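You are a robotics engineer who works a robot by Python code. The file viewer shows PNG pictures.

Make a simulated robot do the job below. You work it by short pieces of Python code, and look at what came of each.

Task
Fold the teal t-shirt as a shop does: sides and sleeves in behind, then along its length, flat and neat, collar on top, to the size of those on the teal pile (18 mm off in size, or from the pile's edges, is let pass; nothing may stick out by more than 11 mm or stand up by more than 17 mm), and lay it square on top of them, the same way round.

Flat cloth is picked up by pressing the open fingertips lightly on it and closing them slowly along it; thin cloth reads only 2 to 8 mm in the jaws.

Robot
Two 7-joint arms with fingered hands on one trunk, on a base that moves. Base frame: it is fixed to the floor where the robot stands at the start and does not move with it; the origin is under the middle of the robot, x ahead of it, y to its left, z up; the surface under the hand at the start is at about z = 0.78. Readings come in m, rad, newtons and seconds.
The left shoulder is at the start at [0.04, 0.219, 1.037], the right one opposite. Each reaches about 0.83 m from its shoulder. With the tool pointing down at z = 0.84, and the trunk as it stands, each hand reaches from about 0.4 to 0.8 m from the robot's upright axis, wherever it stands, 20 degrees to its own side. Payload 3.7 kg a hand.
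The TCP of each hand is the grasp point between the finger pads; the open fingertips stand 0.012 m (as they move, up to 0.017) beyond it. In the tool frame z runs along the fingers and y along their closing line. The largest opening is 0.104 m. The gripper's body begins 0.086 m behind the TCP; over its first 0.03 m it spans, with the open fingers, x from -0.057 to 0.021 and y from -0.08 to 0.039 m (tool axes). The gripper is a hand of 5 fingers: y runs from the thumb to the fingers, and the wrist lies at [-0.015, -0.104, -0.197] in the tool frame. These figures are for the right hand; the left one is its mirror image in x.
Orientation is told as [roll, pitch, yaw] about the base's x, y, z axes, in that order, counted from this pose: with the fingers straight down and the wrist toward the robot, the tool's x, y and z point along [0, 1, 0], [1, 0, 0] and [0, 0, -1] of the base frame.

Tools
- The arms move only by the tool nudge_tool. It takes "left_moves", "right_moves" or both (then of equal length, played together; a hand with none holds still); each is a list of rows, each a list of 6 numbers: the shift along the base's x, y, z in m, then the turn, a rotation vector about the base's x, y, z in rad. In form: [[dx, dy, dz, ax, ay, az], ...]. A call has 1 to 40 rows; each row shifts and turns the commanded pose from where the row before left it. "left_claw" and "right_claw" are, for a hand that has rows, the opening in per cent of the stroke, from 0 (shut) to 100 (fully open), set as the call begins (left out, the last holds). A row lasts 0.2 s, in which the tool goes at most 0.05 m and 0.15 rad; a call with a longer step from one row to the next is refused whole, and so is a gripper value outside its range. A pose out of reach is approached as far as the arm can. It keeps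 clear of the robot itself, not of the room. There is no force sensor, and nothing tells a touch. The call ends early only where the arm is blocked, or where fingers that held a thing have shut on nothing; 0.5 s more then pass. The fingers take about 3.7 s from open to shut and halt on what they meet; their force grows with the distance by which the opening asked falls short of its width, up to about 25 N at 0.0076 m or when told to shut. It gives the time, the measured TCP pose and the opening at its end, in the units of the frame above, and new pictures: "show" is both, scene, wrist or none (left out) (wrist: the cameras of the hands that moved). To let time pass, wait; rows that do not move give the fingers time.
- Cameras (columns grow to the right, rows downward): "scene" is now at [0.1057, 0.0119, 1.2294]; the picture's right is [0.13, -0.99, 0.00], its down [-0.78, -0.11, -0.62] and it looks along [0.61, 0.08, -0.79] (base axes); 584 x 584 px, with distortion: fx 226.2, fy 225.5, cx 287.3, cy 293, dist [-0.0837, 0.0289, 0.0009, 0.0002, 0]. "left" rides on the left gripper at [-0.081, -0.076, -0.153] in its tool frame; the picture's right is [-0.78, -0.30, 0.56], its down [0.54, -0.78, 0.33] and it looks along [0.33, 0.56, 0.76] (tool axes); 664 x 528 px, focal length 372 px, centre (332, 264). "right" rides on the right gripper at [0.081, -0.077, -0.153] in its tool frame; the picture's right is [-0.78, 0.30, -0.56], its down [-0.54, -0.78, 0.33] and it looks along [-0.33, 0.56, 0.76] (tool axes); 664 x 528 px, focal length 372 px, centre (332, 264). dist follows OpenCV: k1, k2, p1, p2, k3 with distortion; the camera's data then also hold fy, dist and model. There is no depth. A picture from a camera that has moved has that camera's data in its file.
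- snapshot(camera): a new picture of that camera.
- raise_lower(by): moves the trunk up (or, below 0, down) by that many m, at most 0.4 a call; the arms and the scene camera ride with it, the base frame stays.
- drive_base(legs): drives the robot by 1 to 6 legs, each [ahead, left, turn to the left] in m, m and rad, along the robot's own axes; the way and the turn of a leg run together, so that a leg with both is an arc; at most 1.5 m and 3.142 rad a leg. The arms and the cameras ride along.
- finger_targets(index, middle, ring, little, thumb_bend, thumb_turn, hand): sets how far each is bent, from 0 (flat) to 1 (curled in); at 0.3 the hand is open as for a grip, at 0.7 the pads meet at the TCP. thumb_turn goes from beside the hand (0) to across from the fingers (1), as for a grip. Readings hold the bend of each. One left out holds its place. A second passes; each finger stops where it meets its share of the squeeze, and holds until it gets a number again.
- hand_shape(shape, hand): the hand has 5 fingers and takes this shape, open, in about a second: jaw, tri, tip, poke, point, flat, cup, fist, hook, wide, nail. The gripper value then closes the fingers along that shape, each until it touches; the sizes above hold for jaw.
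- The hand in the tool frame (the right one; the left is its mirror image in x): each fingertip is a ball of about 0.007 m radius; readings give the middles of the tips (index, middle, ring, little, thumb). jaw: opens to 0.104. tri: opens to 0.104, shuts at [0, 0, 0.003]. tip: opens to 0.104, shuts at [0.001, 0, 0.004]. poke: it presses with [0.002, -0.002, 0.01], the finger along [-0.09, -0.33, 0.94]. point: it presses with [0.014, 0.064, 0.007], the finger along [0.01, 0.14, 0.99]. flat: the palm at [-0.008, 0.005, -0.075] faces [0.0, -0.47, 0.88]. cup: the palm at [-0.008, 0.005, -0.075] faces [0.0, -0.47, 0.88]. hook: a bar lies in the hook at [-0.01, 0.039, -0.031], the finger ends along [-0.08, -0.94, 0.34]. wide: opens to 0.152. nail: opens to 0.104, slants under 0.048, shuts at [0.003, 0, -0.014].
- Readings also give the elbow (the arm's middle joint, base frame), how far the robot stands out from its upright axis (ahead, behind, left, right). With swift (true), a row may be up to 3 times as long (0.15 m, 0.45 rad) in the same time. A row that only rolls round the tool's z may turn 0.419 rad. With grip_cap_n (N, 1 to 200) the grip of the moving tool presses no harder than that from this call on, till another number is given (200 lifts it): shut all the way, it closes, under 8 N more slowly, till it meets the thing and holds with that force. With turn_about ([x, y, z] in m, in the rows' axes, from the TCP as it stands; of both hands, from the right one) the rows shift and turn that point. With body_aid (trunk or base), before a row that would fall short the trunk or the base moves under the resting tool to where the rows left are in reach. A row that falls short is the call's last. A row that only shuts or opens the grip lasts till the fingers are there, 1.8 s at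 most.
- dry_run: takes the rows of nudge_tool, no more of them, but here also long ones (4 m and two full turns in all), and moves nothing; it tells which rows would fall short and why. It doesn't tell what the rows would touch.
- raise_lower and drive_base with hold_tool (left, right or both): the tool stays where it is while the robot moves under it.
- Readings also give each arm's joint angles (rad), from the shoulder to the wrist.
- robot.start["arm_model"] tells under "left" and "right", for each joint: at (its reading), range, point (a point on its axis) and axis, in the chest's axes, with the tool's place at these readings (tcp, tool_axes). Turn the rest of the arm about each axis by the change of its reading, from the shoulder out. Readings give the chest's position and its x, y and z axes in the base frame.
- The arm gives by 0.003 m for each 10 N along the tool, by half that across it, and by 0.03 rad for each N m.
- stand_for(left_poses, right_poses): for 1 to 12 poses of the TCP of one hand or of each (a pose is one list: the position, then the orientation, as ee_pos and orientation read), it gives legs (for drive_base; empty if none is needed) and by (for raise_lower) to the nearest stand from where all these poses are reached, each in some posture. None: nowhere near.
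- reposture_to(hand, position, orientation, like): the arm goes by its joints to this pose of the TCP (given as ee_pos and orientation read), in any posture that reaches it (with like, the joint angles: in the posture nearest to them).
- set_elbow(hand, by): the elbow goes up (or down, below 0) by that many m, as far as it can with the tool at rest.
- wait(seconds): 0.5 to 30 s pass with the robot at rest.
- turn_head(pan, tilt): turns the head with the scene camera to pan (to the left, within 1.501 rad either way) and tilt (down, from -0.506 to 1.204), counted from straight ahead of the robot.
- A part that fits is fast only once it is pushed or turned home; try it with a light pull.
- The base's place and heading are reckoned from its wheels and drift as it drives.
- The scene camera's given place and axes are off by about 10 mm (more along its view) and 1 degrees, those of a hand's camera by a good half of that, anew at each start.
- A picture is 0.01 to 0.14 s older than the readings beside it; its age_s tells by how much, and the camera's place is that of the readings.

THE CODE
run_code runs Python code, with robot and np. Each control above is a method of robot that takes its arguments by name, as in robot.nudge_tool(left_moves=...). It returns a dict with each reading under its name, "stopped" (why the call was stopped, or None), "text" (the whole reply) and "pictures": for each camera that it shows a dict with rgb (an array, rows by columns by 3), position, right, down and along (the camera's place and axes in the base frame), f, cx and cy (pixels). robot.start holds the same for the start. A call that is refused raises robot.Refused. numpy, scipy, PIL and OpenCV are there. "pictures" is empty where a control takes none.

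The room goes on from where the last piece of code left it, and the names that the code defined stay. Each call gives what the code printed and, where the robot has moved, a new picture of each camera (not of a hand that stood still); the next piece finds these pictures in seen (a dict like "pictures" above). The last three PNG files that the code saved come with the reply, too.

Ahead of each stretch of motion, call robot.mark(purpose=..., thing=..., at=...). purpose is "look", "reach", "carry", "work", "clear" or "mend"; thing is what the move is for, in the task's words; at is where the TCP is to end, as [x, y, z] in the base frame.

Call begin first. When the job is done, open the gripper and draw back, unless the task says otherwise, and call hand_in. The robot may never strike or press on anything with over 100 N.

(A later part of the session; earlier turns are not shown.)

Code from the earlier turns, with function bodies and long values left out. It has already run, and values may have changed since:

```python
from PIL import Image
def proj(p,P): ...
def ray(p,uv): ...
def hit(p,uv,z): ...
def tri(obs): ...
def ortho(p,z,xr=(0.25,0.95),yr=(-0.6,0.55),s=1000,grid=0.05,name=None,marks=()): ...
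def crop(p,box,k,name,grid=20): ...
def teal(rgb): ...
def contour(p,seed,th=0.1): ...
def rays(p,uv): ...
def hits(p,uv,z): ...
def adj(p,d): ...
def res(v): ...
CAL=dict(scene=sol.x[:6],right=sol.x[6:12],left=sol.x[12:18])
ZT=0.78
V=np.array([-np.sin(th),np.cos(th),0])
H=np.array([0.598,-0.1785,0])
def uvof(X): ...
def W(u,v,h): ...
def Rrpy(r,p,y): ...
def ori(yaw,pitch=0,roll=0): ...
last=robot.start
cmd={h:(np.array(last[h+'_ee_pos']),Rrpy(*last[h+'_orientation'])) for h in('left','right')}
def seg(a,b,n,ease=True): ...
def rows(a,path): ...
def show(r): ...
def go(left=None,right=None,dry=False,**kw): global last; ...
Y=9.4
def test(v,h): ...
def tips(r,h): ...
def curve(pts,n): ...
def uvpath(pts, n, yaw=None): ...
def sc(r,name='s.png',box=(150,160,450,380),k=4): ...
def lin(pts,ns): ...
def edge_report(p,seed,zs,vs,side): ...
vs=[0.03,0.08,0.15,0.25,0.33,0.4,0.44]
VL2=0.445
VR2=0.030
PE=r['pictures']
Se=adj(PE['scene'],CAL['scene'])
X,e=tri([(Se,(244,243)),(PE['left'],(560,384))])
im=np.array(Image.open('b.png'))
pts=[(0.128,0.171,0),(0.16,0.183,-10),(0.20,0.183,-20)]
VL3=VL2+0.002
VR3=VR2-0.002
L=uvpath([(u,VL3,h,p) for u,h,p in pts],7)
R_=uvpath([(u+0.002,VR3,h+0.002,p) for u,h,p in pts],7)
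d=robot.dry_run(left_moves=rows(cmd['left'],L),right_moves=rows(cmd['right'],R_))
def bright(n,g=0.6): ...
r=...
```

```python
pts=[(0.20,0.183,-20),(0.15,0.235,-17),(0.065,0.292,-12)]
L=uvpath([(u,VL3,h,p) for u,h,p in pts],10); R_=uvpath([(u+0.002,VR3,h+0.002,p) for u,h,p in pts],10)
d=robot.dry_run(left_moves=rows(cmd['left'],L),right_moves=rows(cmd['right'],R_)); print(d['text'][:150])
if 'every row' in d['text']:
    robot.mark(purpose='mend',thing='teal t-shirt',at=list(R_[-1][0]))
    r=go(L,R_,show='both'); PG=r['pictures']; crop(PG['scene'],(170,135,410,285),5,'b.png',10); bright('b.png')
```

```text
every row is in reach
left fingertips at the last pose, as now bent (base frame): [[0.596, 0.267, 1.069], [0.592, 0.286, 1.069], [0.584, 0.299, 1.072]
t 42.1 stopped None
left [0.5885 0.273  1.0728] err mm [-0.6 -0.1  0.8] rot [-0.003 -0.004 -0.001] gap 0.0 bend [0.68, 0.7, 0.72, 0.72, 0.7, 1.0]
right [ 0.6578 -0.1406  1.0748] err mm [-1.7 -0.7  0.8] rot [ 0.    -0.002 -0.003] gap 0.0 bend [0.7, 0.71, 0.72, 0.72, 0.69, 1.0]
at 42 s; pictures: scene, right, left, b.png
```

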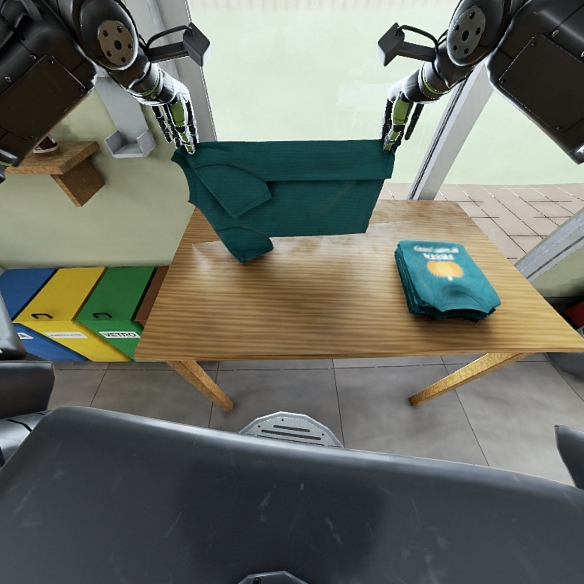

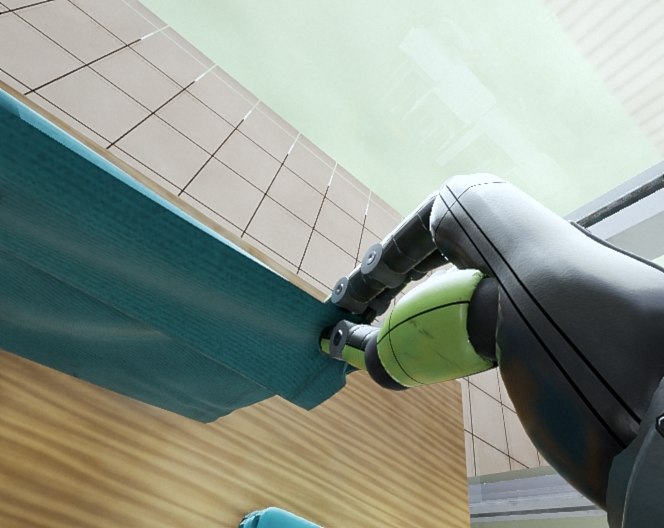

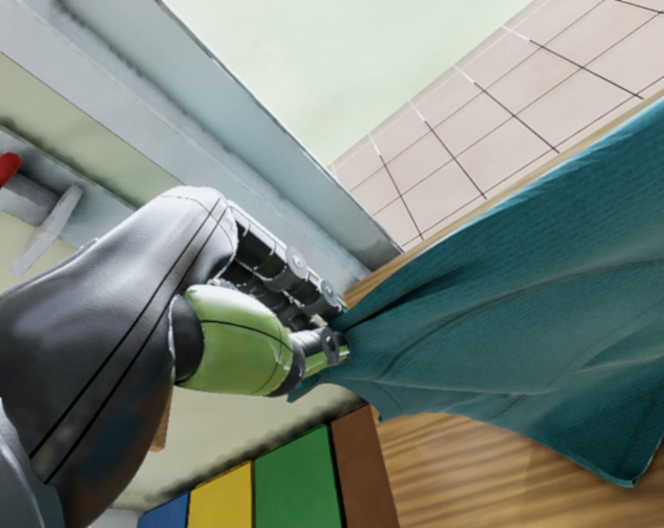

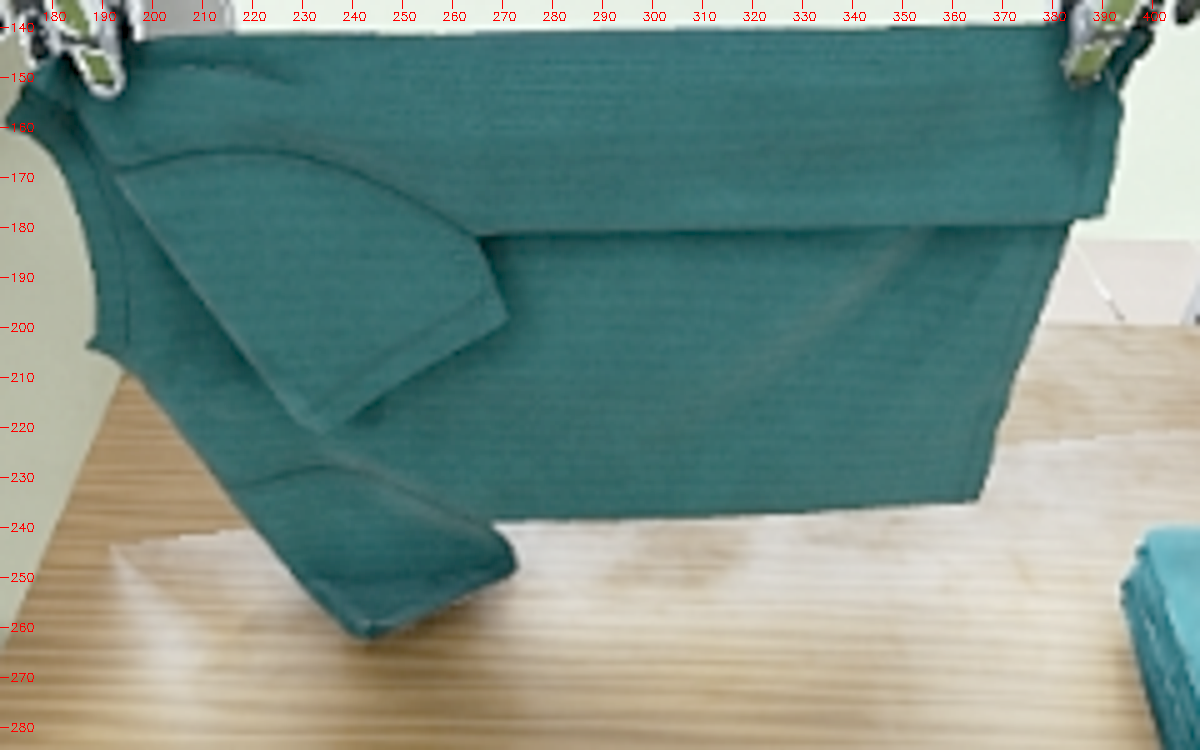

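```python
Sg=adj(PG['scene'],CAL['scene'])
for nm,a,h,b in[('far flap corner',(365.3,234.7),'right',(208,422)),('near flap corner',(390.5,177.7),'right',(309,410)),('far sleeve tip',(243,262),'left',(632,487))]:
    X,e=tri([(Sg,a),(adj(PG[h],CAL[h]),b)]); print(nm,uvof(X).round(4),X[2].round(4),np.round(e,4))
print(uvof(hit(Sg,(243,262),0.785)),uvof(hit(Sg,(273,248),0.785)))
crop(PG['left'],(480,360,664,528),5,'a.png'); bright('a.png')
```

```text
far flap corner [0.093  0.0007] 0.8124 [0.0011 0.0011]
near flap corner [0.0582 0.0004] 1.0053 [0.0021 0.0021]
far sleeve tip [0.0042 0.3701] 0.7892 [0.0005 0.0005]
[0.00868596 0.37057051] [0.06717519 0.28528703]
at 42 s; pictures: a.png
```

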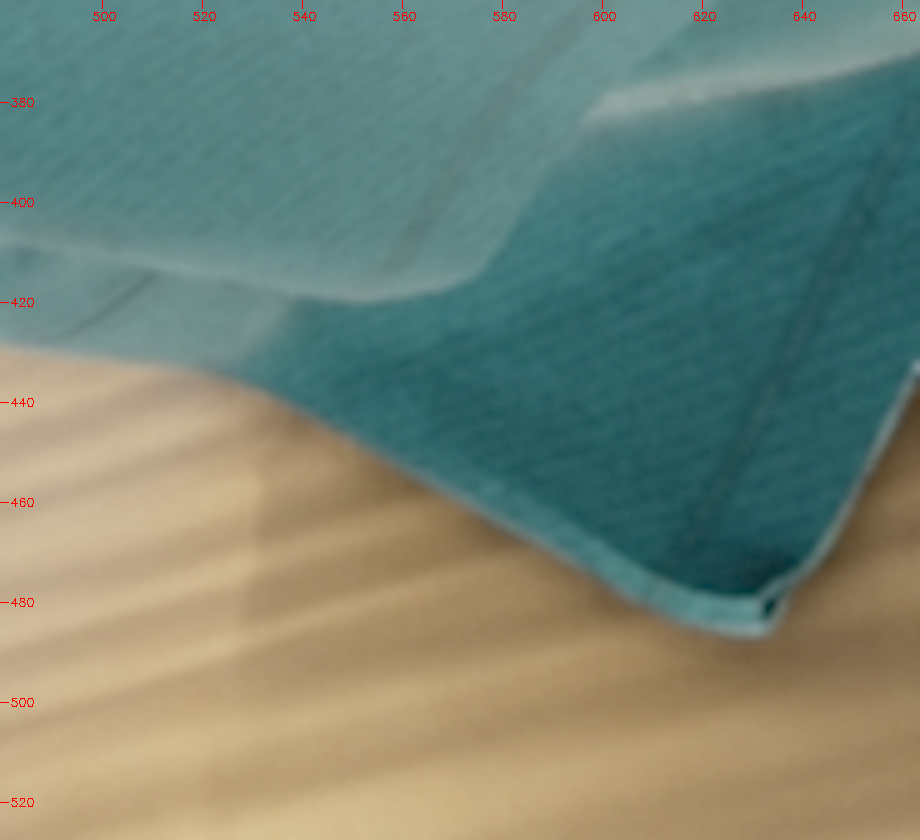

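```python
pts=[(0.065,0.292,-12),(0.058,0.268,-12),(0.10,0.256,-16),(0.155,0.24,-22),(0.205,0.205,-28),(0.228,0.18,-30)]
L=uvpath([(u,VL3,h,p) for u,h,p in pts],16); R_=uvpath([(u+0.002,VR3,h+0.002,p) for u,h,p in pts],16)
d=robot.dry_run(left_moves=rows(cmd['left'],L),right_moves=rows(cmd['right'],R_)); print(d['text'][:250])
if 'every row' in d['text']:
    robot.mark(purpose='work',thing='teal t-shirt',at=list(R_[-1][0]))
    r=go(L,R_,show='both'); PH=r['pictures']; crop(PH['scene'],(190,160,385,275),7,'b.png',10); bright('b.png')
```

```text
every row is in reach
left fingertips at the last pose, as now bent (base frame): [[0.757, 0.294, 0.959], [0.752, 0.312, 0.958], [0.744, 0.326, 0.96], [0.737, 0.34, 0.972], [0.743, 0.298, 0.953]]
right fingertips at the last pose, as now bent (base f
t 47.9 stopped None
left [0.7486 0.2994 0.9606] err mm [-1.3 -0.3  0.6] rot [-0.     0.002 -0.004] gap 0.0 bend [0.68, 0.7, 0.72, 0.72, 0.7, 1.0]
right [ 0.8187 -0.1139  0.963 ] err mm [-1.6 -0.6  1. ] rot [-0.002 -0.001 -0.003] gap 0.0 bend [0.7, 0.71, 0.72, 0.72, 0.69, 1.0]
at 48 s; pictures: scene, right, left, b.png
```

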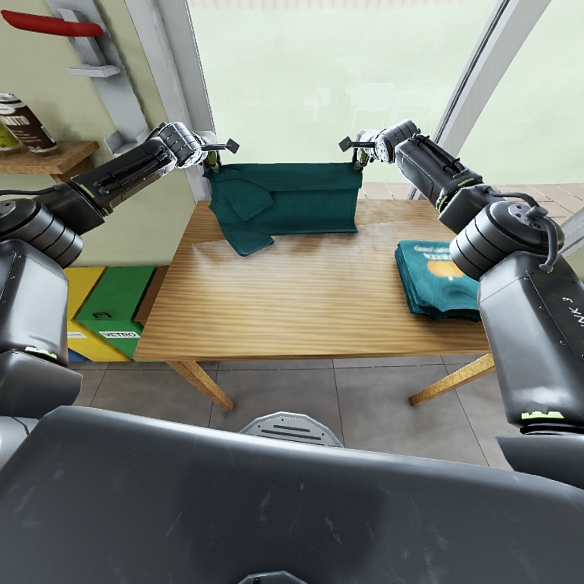

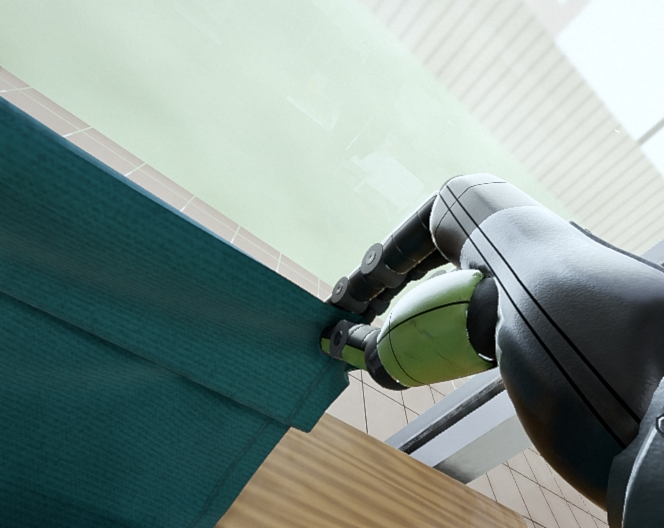

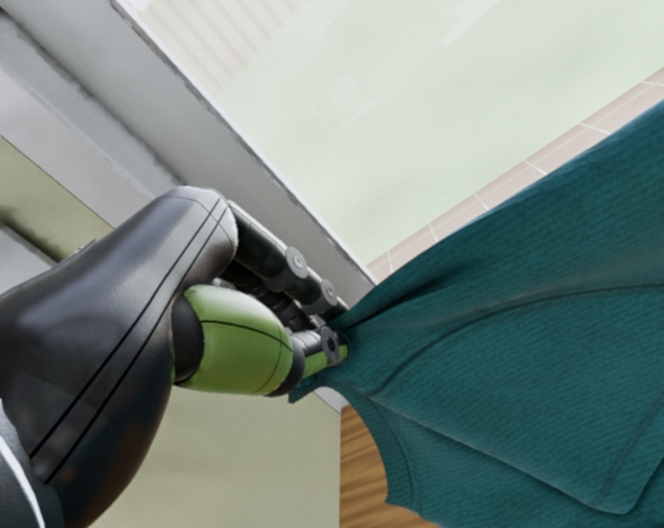

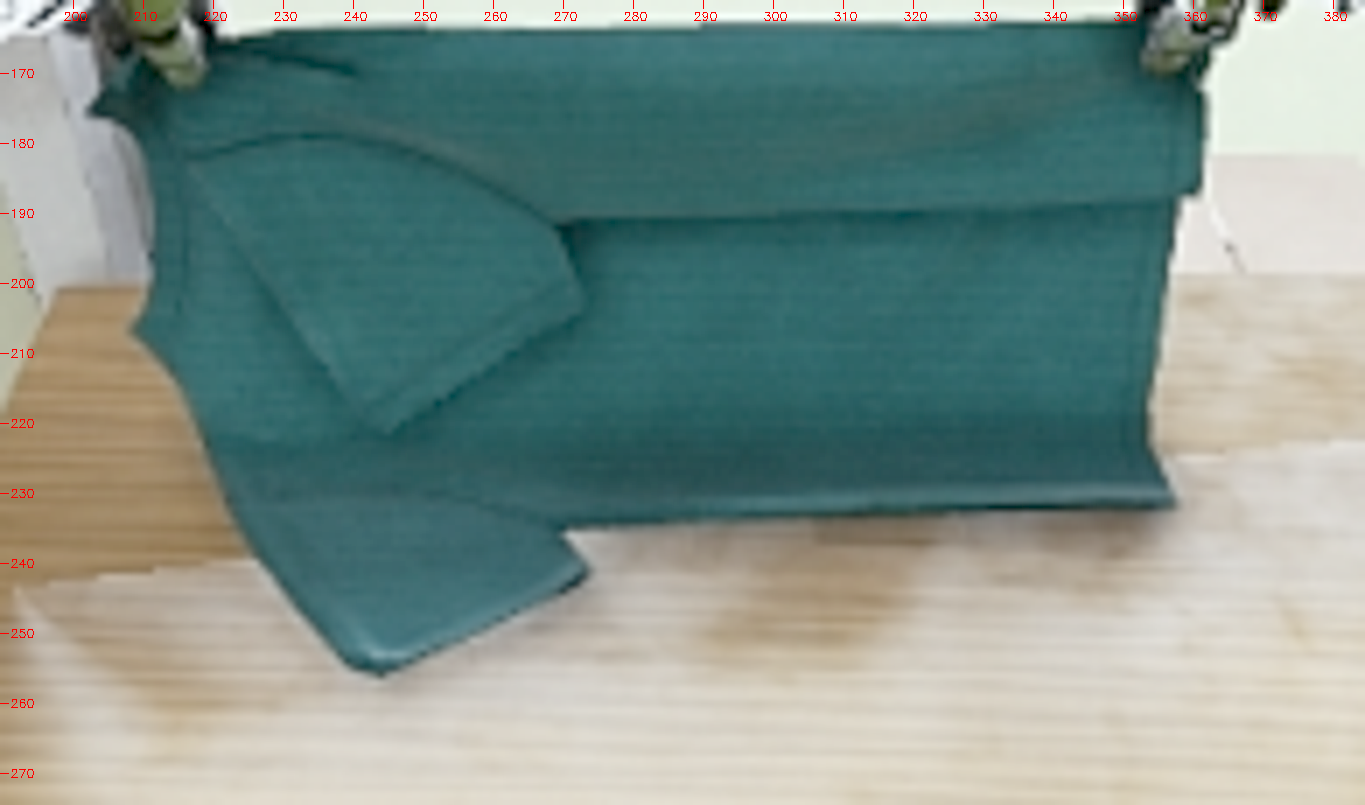

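```python
Sh=adj(PH['scene'],CAL['scene'])
for nm,uv in[('far sleeve tip',(243.5,256)),('far sleeve inner',(274,241.5)),('armpit',(270,235)),('flap mid',(320,233.2)),('flap corner',(357.3,232)),('contact',(353.3,222))]:
    print(nm,uvof(hit(Sh,uv,0.784)).round(4))
print('tcp',uvof(last['right_ee_pos']),uvof(last['left_ee_pos']))
# hem edge in the plane v=0
def hit_v(p,uv,v):
    d=ray(p,uv); t=(v-(p['position']-H)@V)/(d@V); X=p['position']+d*t; return uvof(X)[0].round(4),(X[2]-ZT).round(4)
for uv in[(357.3,232),(355.5,227),(353.5,222),(353.8,215),(355,205),(357.3,189)]: print(uv,hit_v(Sh,uv,0.002))
for uv in[(217,527),(250,477),(290,428),(309,432)]: print(uv,hit_v(adj(PH['right'],CAL['right']),uv,0.002))
```

```text
far sleeve tip [0.0346 0.3714]
far sleeve inner [0.0986 0.2824]
armpit [0.1316 0.2954]
flap mid [0.1381 0.1335]
flap corner [0.144  0.0084]
contact [0.2008 0.009 ]
tcp [0.22828733 0.02768652] [0.22663124 0.44688595]
(357.3, 232) (np.float64(0.1591), np.float64(-0.0073))
(355.5, 227) (np.float64(0.1865), np.float64(-0.0066))
(353.5, 222) (np.float64(0.217), np.float64(-0.0071))
(353.8, 215) (np.float64(0.2317), np.float64(0.012))
(355, 205) (np.float64(0.2449), np.float64(0.0433))
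(357.3, 189) (np.float64(0.2612), np.float64(0.0932))
(217, 527) (np.float64(0.2077), np.float64(0.0252))
(250, 477) (np.float64(0.2239), np.float64(0.0586))
(290, 428) (np.float64(0.2349), np.float64(0.1007))
(309, 432) (np.float64(0.2209), np.float64(0.1207))
at 48 s; pictures: none, as the robot has not moved
```

```python
pts=[(0.228,0.18,-30),(0.205,0.174,-30),(0.165,0.168,-29),(0.133,0.153,-28),(0.119,0.115,-27),(0.113,0.076,-26)]
L=uvpath([(u,VL3,h,p) for u,h,p in pts],14); R_=uvpath([(u+0.002,VR3,h+0.002,p) for u,h,p in pts],14)
d=robot.dry_run(left_moves=rows(cmd['left'],L),right_moves=rows(cmd['right'],R_)); print(d['text'][:100])
if 'every row' in d['text']:
    robot.mark(purpose='work',thing='teal t-shirt',at=list(W(0.04,VR3,0.024)))
    r=go(L,R_,show='both'); PI=r['pictures']; crop(PI['scene'],(190,185,385,290),7,'b.png',10); bright('b.png')
```

```text
every row is in reach
left fingertips at the last pose, as now bent (base frame): [[0.644, 0.275, 0.
t 52.3 stopped None
left [0.6346 0.2807 0.857 ] err mm [-1.9 -0.3  1. ] rot [-0.     0.002  0.002] gap 0.0 bend [0.68, 0.7, 0.72, 0.72, 0.7, 1.0]
right [ 0.7055 -0.1332  0.8593] err mm [-1.4 -1.1  1.3] rot [-0.002 -0.006  0.001] gap 0.0 bend [0.7, 0.71, 0.72, 0.72, 0.69, 1.0]
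at 53 s; pictures: scene, right, left, b.png
```

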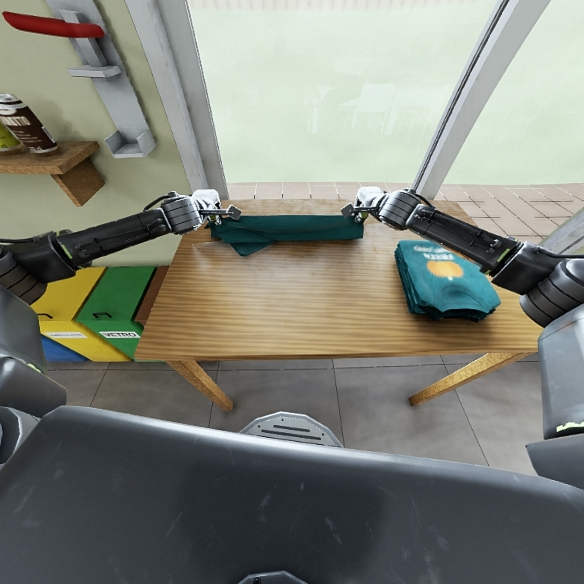

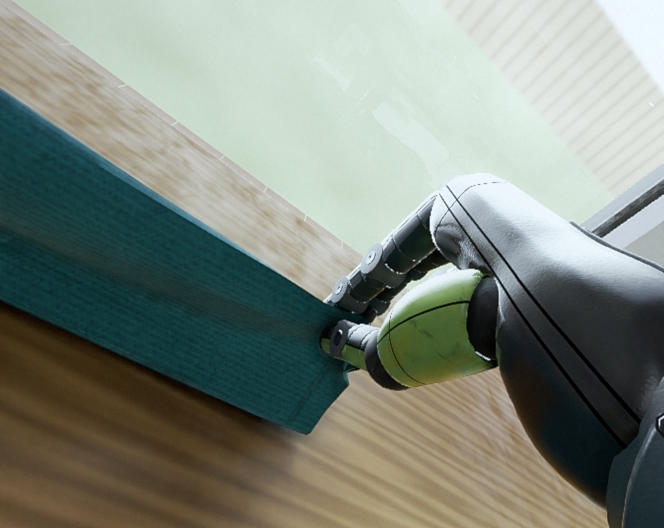

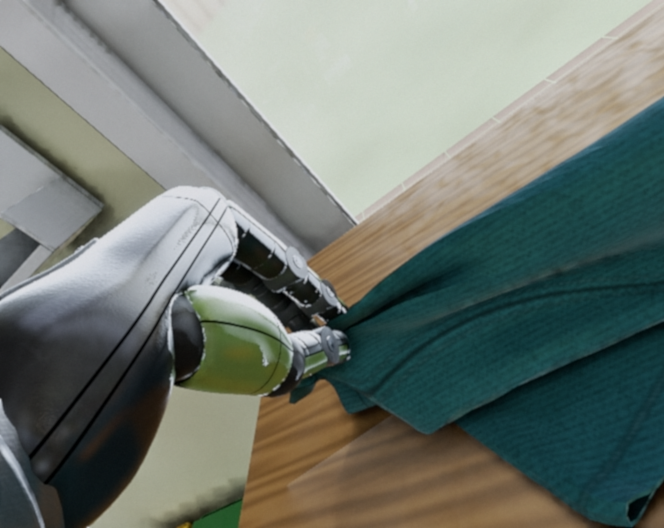

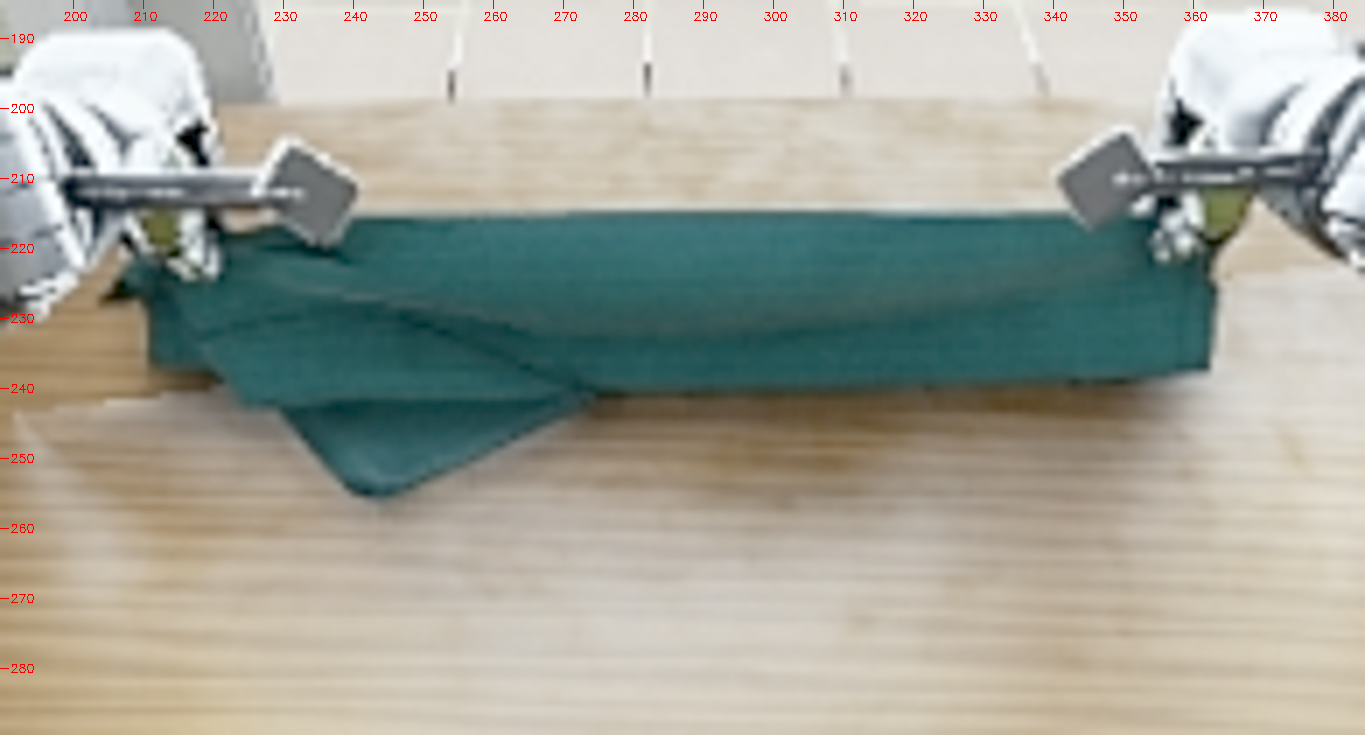

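```python
Si=adj(PI['scene'],CAL['scene'])
X,e=tri([(Si,(362.3,237.2)),(adj(PI['right'],CAL['right']),(308,434))]); print('near flap corner',uvof(X).round(4),X[2].round(4),np.round(e,4))
pts=[(0.113,0.076,-26),(0.105,0.069,-26),(0.072,0.062,-26),(0.052,0.045,-25),(0.041,0.025,-24)]
L=uvpath([(u,VL3,h,p) for u,h,p in pts],10); R_=uvpath([(u+0.002,VR3,h+0.001,p) for u,h,p in pts],10)
r=go(L,R_,show='both'); PJ=r['pictures']; crop(PJ['scene'],(190,185,385,290),7,'b.png',10); bright('b.png')
Sj=adj(PJ['scene'],CAL['scene'])
print('far');edge_report(Sj,(300,235),[0.797],vs,1);print('near');edge_report(Sj,(300,235),[0.79],vs,-1)
```

```text
near flap corner [0.0985 0.0053] 0.7996 [0.0015 0.0015]
t 57.9 stopped None
left [0.5636 0.2683 0.8063] err mm [-1.8 -0.9  1.3] rot [-0.002  0.002  0.003] gap 0.0 bend [0.68, 0.7, 0.72, 0.72, 0.7, 1.0]
right [ 0.6343 -0.1441  0.807 ] err mm [-1.5 -0.2  1. ] rot [-0.001 -0.004 -0.002] gap 0.0 bend [0.7, 0.71, 0.72, 0.72, 0.69, 1.0]
far
  z 0.797 [0.2092, 0.2061, 0.2109, 0.2079, 0.204, 0.2033, 0.2007]
near
  z 0.79 [0.0842, 0.0404, 0.0379, 0.0356, 0.0399, 0.0819, 0.0798]
at 58 s; pictures: scene, right, left, b.png
```

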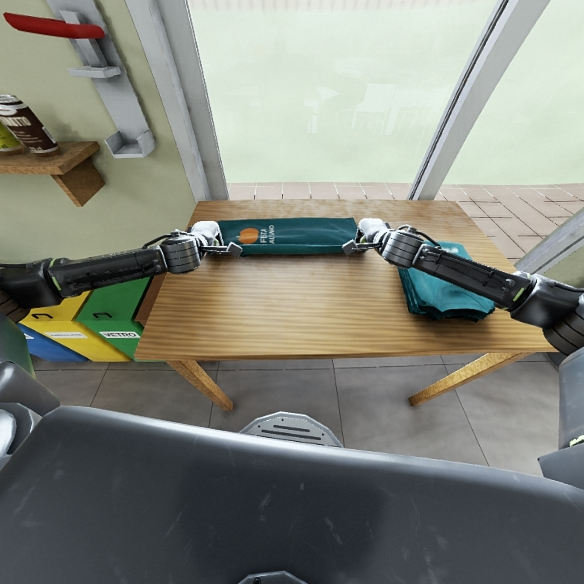

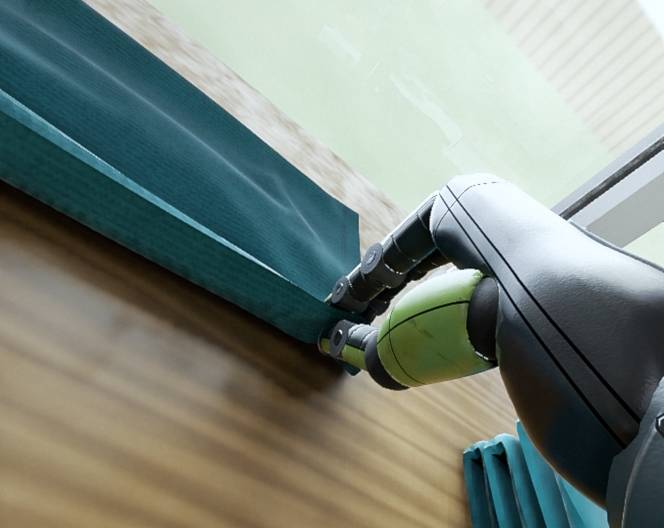

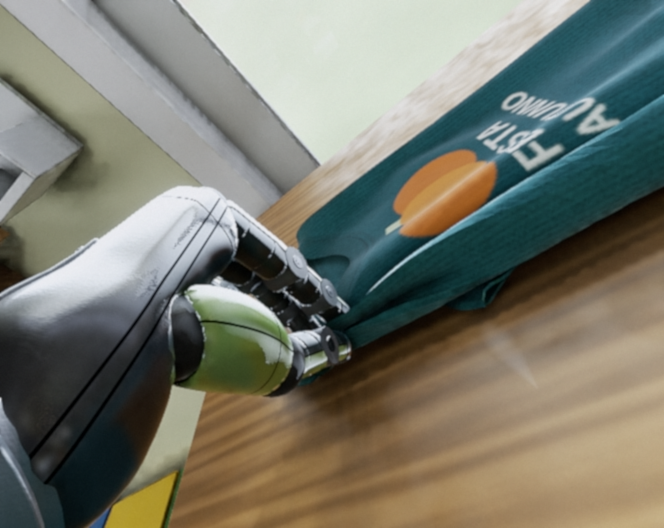

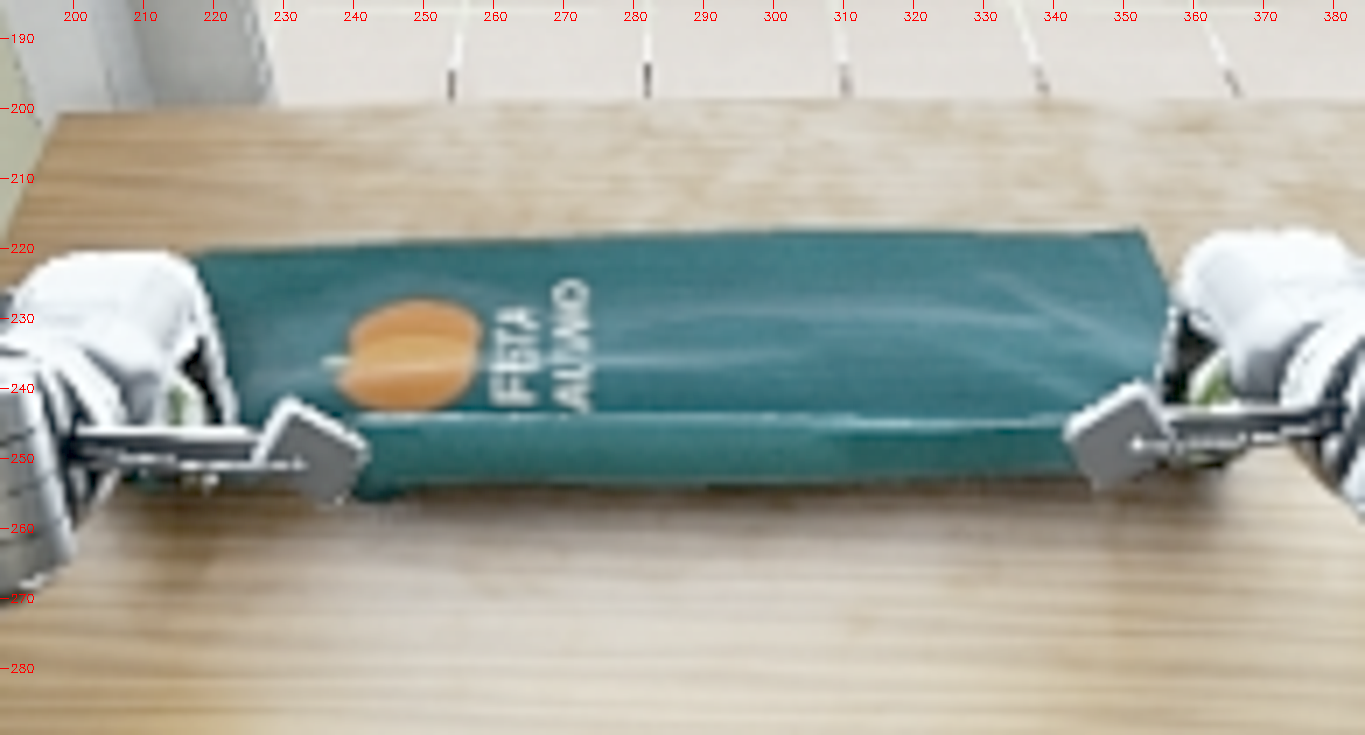

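```python
L=seg(cmd['left'],(W(0.027,VL3,0.022),ori(Y,-24)),4); R_=seg(cmd['right'],(W(0.031,VR3,0.024),ori(Y,-24)),4)
r=go(L,R_,show='both'); PJ=r['pictures']; crop(PJ['scene'],(190,185,385,290),7,'b.png',10); bright('b.png')
Sj=adj(PJ['scene'],CAL['scene'])
print('far');edge_report(Sj,(300,235),[0.797],vs,1);print('near');edge_report(Sj,(300,235),[0.79],vs,-1)
print('right far'); edge_report(PJ['right'],(100,130),[0.797],vs,1)
print('left far'); edge_report(PJ['left'],(560,130),[0.797],vs,1)
```

```text
t 62.4 stopped None
left [0.5502 0.266  0.8027] err mm [-1.4 -0.9  0.7] rot [-0.     0.002  0.004] gap 0.0 bend [0.67, 0.7, 0.72, 0.72, 0.7, 1.0]
right [ 0.6226 -0.1469  0.8049] err mm [-1.4 -1.1  0.9] rot [-0.001 -0.004 -0.005] gap 0.0 bend [0.7, 0.71, 0.72, 0.72, 0.69, 1.0]
far
  z 0.797 [0.2032, 0.2045, 0.2018, 0.1989, 0.1981, 0.1944, 0.1877]
near
  z 0.79 [0.0638, 0.0314, 0.0238, 0.0226, 0.0279, 0.0587, 0.0522]
right far
  z 0.797 [0.2146, 0.2167, 0.2162, 0.2123, None, None, None]
left far
  z 0.797 [None, None, None, 0.1968, 0.1972, 0.1944, 0.1878]
at 62 s; pictures: scene, right, left, b.png
```

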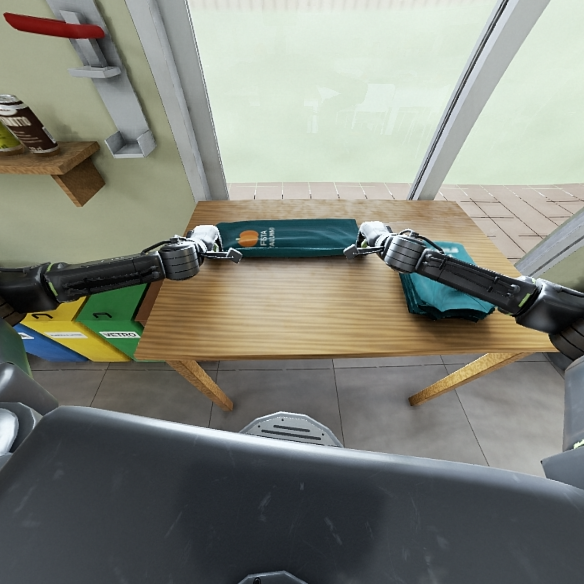

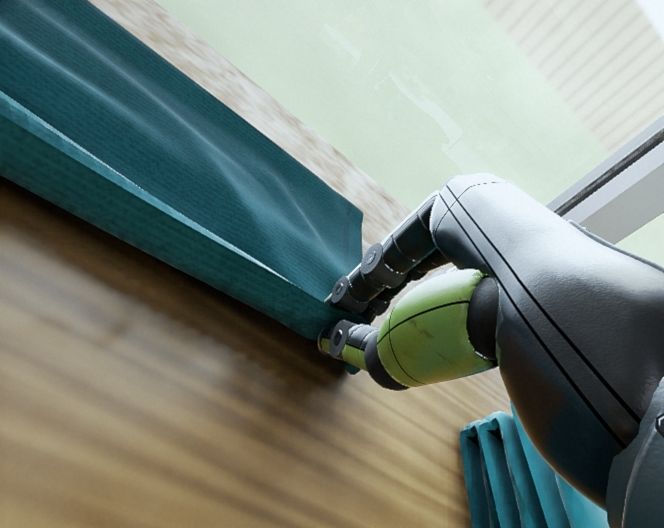

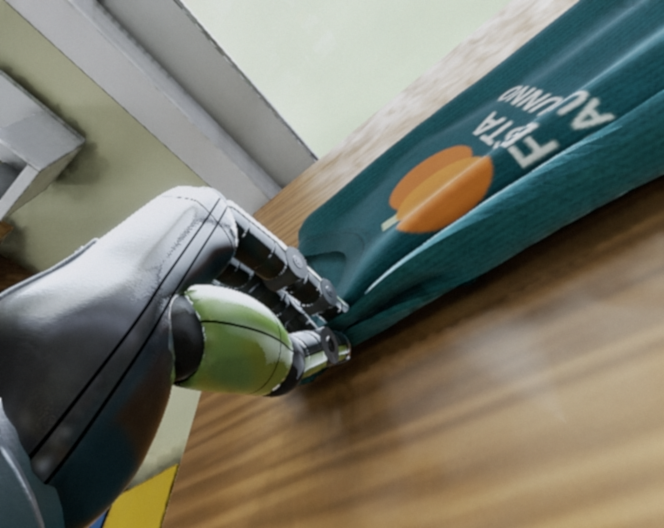

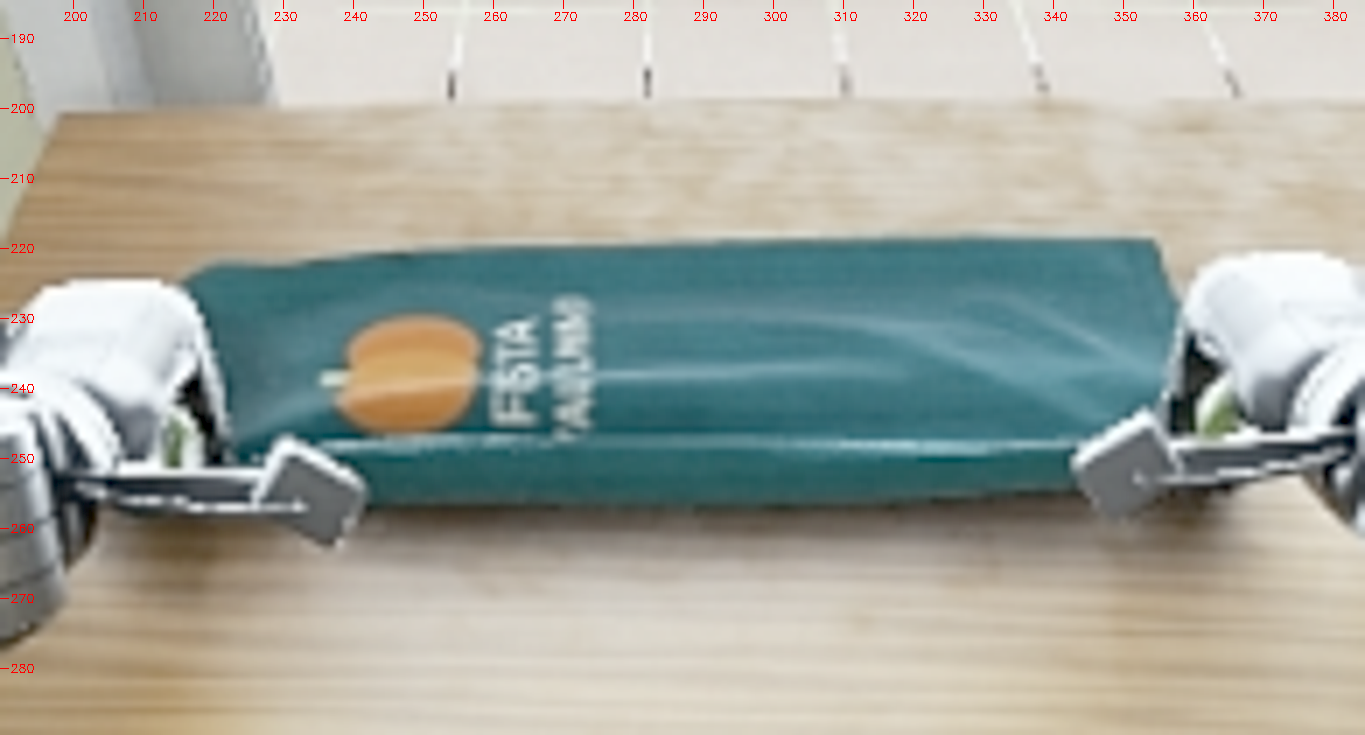

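```python
robot.mark(purpose='clear',thing='teal t-shirt',at=list(W(0.01,VR3,0.10)))
pts=[(0.027,0.022,-24),(0.019,0.023,-19),(0.008,0.029,-12),(0.003,0.045,-6),(0.005,0.11,0)]
q=lin(pts,[3,3,2,3])
L=[(W(u,VL3,h),ori(Y,p)) for u,h,p in q]; R_=[(W(u+0.004,VR3,h+.002),ori(Y,p)) for u,h,p in q]
r=go(L,R_,left_claw=56,right_claw=56,show='both'); PK=r['pictures']; crop(PK['scene'],(190,185,385,290),7,'b.png',10); bright('b.png')
Sk=adj(PK['scene'],CAL['scene'])
ortho(Sk,0.793,xr=(0.45,0.85),yr=(-0.25,0.4),s=1800,name='a.png')
print('far');edge_report(Sk,(300,235),[0.797],vs,1);print('near');edge_report(Sk,(300,235),[0.787],vs,-1)
for h,sd in(('right',(100,300)),('left',(560,300))):
    print(h);edge_report(adj(PK[h],CAL[h]),sd,[0.797],vs,1);edge_report(adj(PK[h],CAL[h]),sd,[0.79],vs,-1)
```

```text
t 65.2 stopped None
left [0.5284 0.2624 0.891 ] err mm [-1.5 -0.9  1. ] rot [ 0.    -0.002 -0.   ] gap 0.0576 bend [0.48, 0.48, 0.48, 0.48, 0.49, 1.0]
right [ 0.6015 -0.15    0.8933] err mm [-0.8 -0.6  1.3] rot [0.002 0.002 0.002] gap 0.0584 bend [0.48, 0.47, 0.47, 0.48, 0.47, 1.0]
far
  z 0.797 [0.2039, 0.2038, 0.2026, 0.1997, 0.1974, 0.1939, 0.1884]
near
  z 0.787 [0.0339, 0.0225, 0.0182, 0.0193, 0.0234, 0.0245, 0.0259]
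right
  z 0.797 [0.2037, 0.2032, 0.2038, 0.2029, None, None, None]
  z 0.79 [0.0276, 0.0206, 0.0199, 0.2102, None, None, None]
left
  z 0.797 [None, None, None, 0.1988, 0.1964, 0.1926, 0.1881]
  z 0.79 [None, None, None, 0.206, 0.0174, 0.0186, 0.0177]
at 65 s; pictures: scene, right, left, b.png, a.png
```

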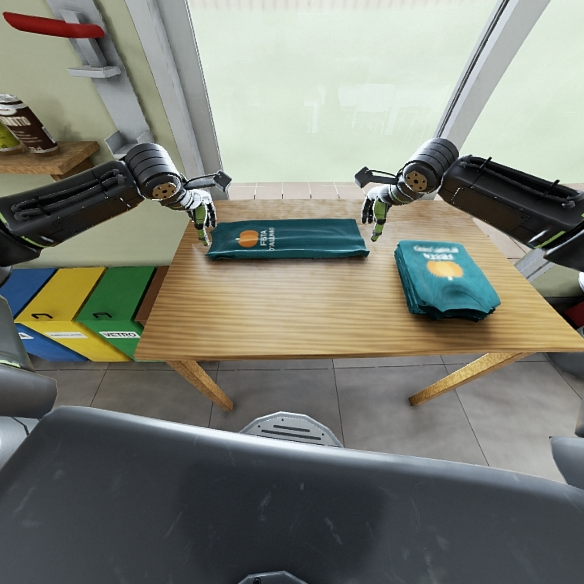

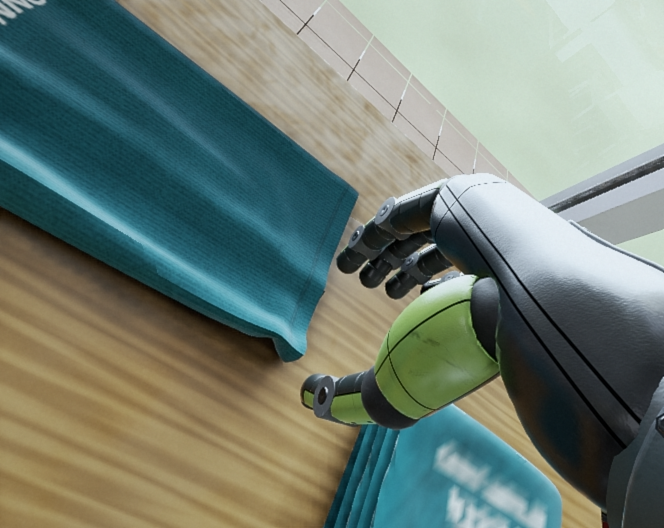

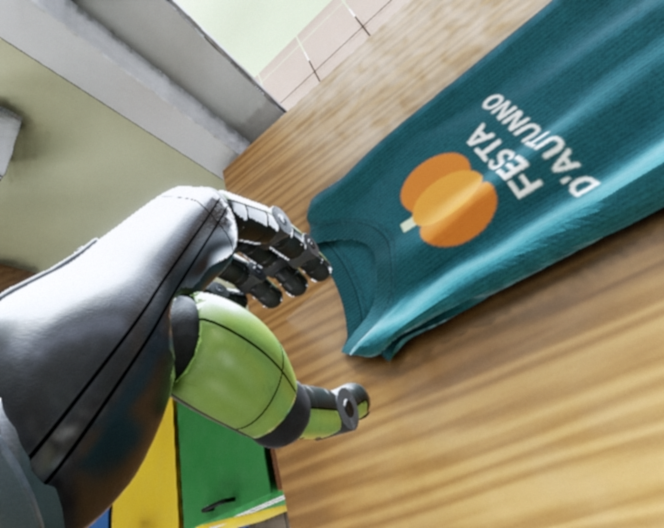

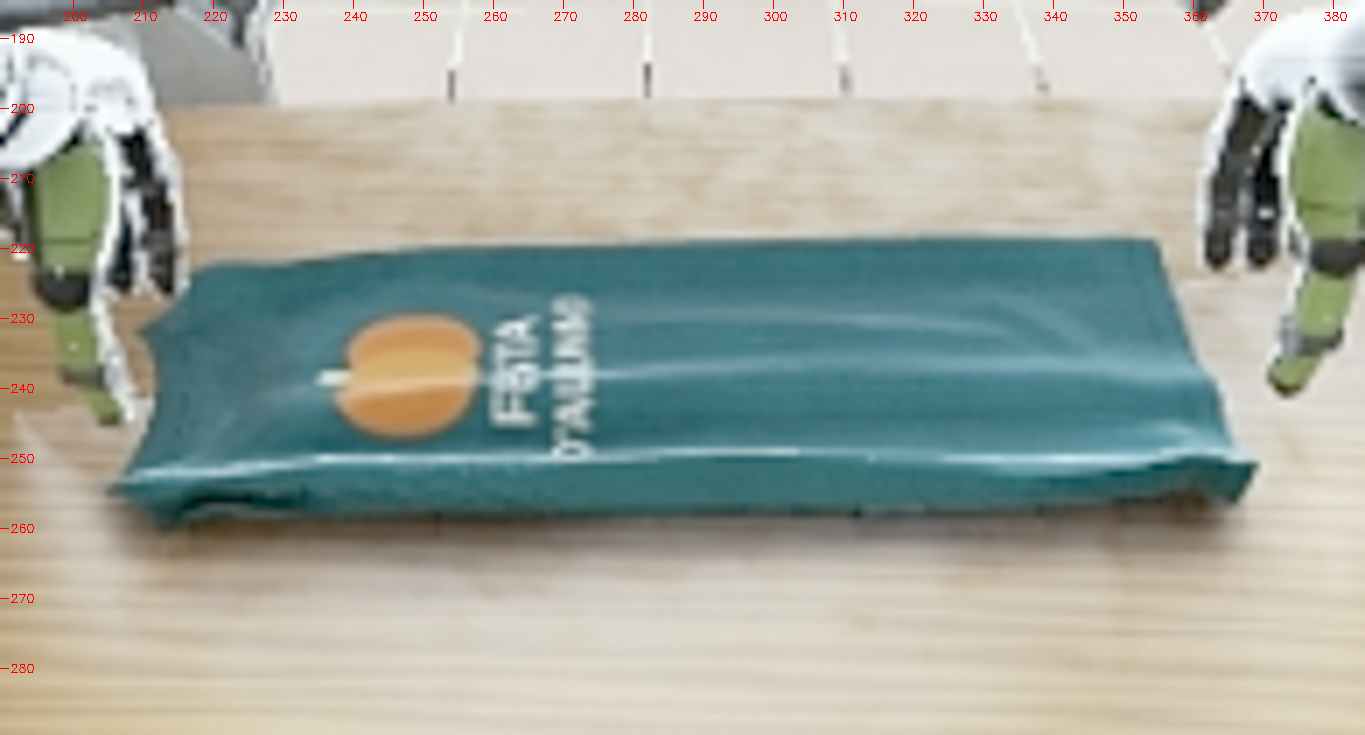

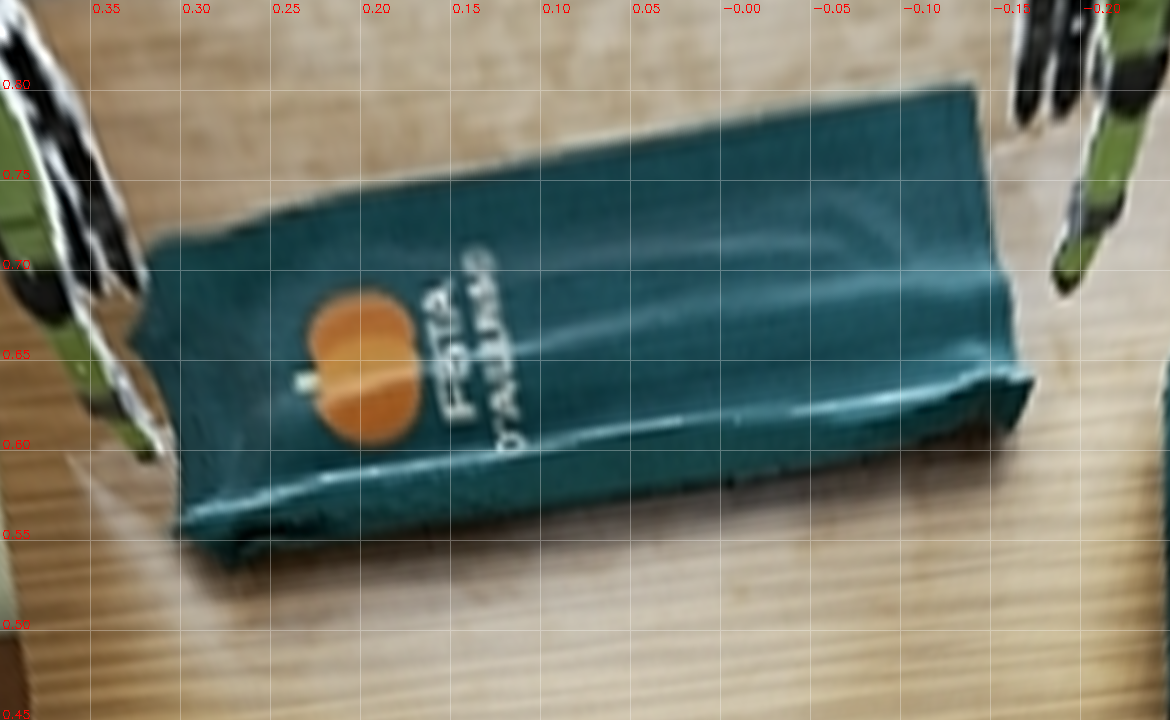

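```python
crop(PK['left'],(290,130,664,390),3,'a.png'); bright('a.png',0.7)
crop(PK['right'],(0,100,380,390),3,'b.png'); bright('b.png',0.7)
L_=adj(PK['left'],CAL['left']);Rr_=adj(PK['right'],CAL['right'])
for nm,a,c,b in[('near neck',(205,254.3),L_,(343,351)),('far neck',(209.3,232),L_,(314,240)),('stem',(236.5,238.5),L_,(407,225)),('hem top',(369,250.7),Rr_,(304,354)),('hem far',(354.7,219),Rr_,(358,194)),('D',(271,249),L_,(585,188)),('low sh',(212,259),L_,(388,360))]:
    X,e=tri([(Sk,a),(c,b)]); print(nm,uvof(X).round(4),X[2].round(4),np.round(e,4))
```

```text
near neck [0.0325 0.4845] 0.7981 [0.0036 0.0036]
far neck [0.1607 0.4935] 0.7789 [0.0038 0.0038]
stem [0.0979 0.3977] 0.7991 [0.0011 0.0011]
hem top [0.0252 0.0063] 0.807 [0.0006 0.0006]
hem far [0.1999 0.0068] 0.7973 [0.0001 0.0001]
D [0.0487 0.2915] 0.7959 [0.0013 0.0013]
low sh [0.0106 0.4569] 0.7976 [0.0002 0.0002]
at 65 s; pictures: a.png, b.png
```

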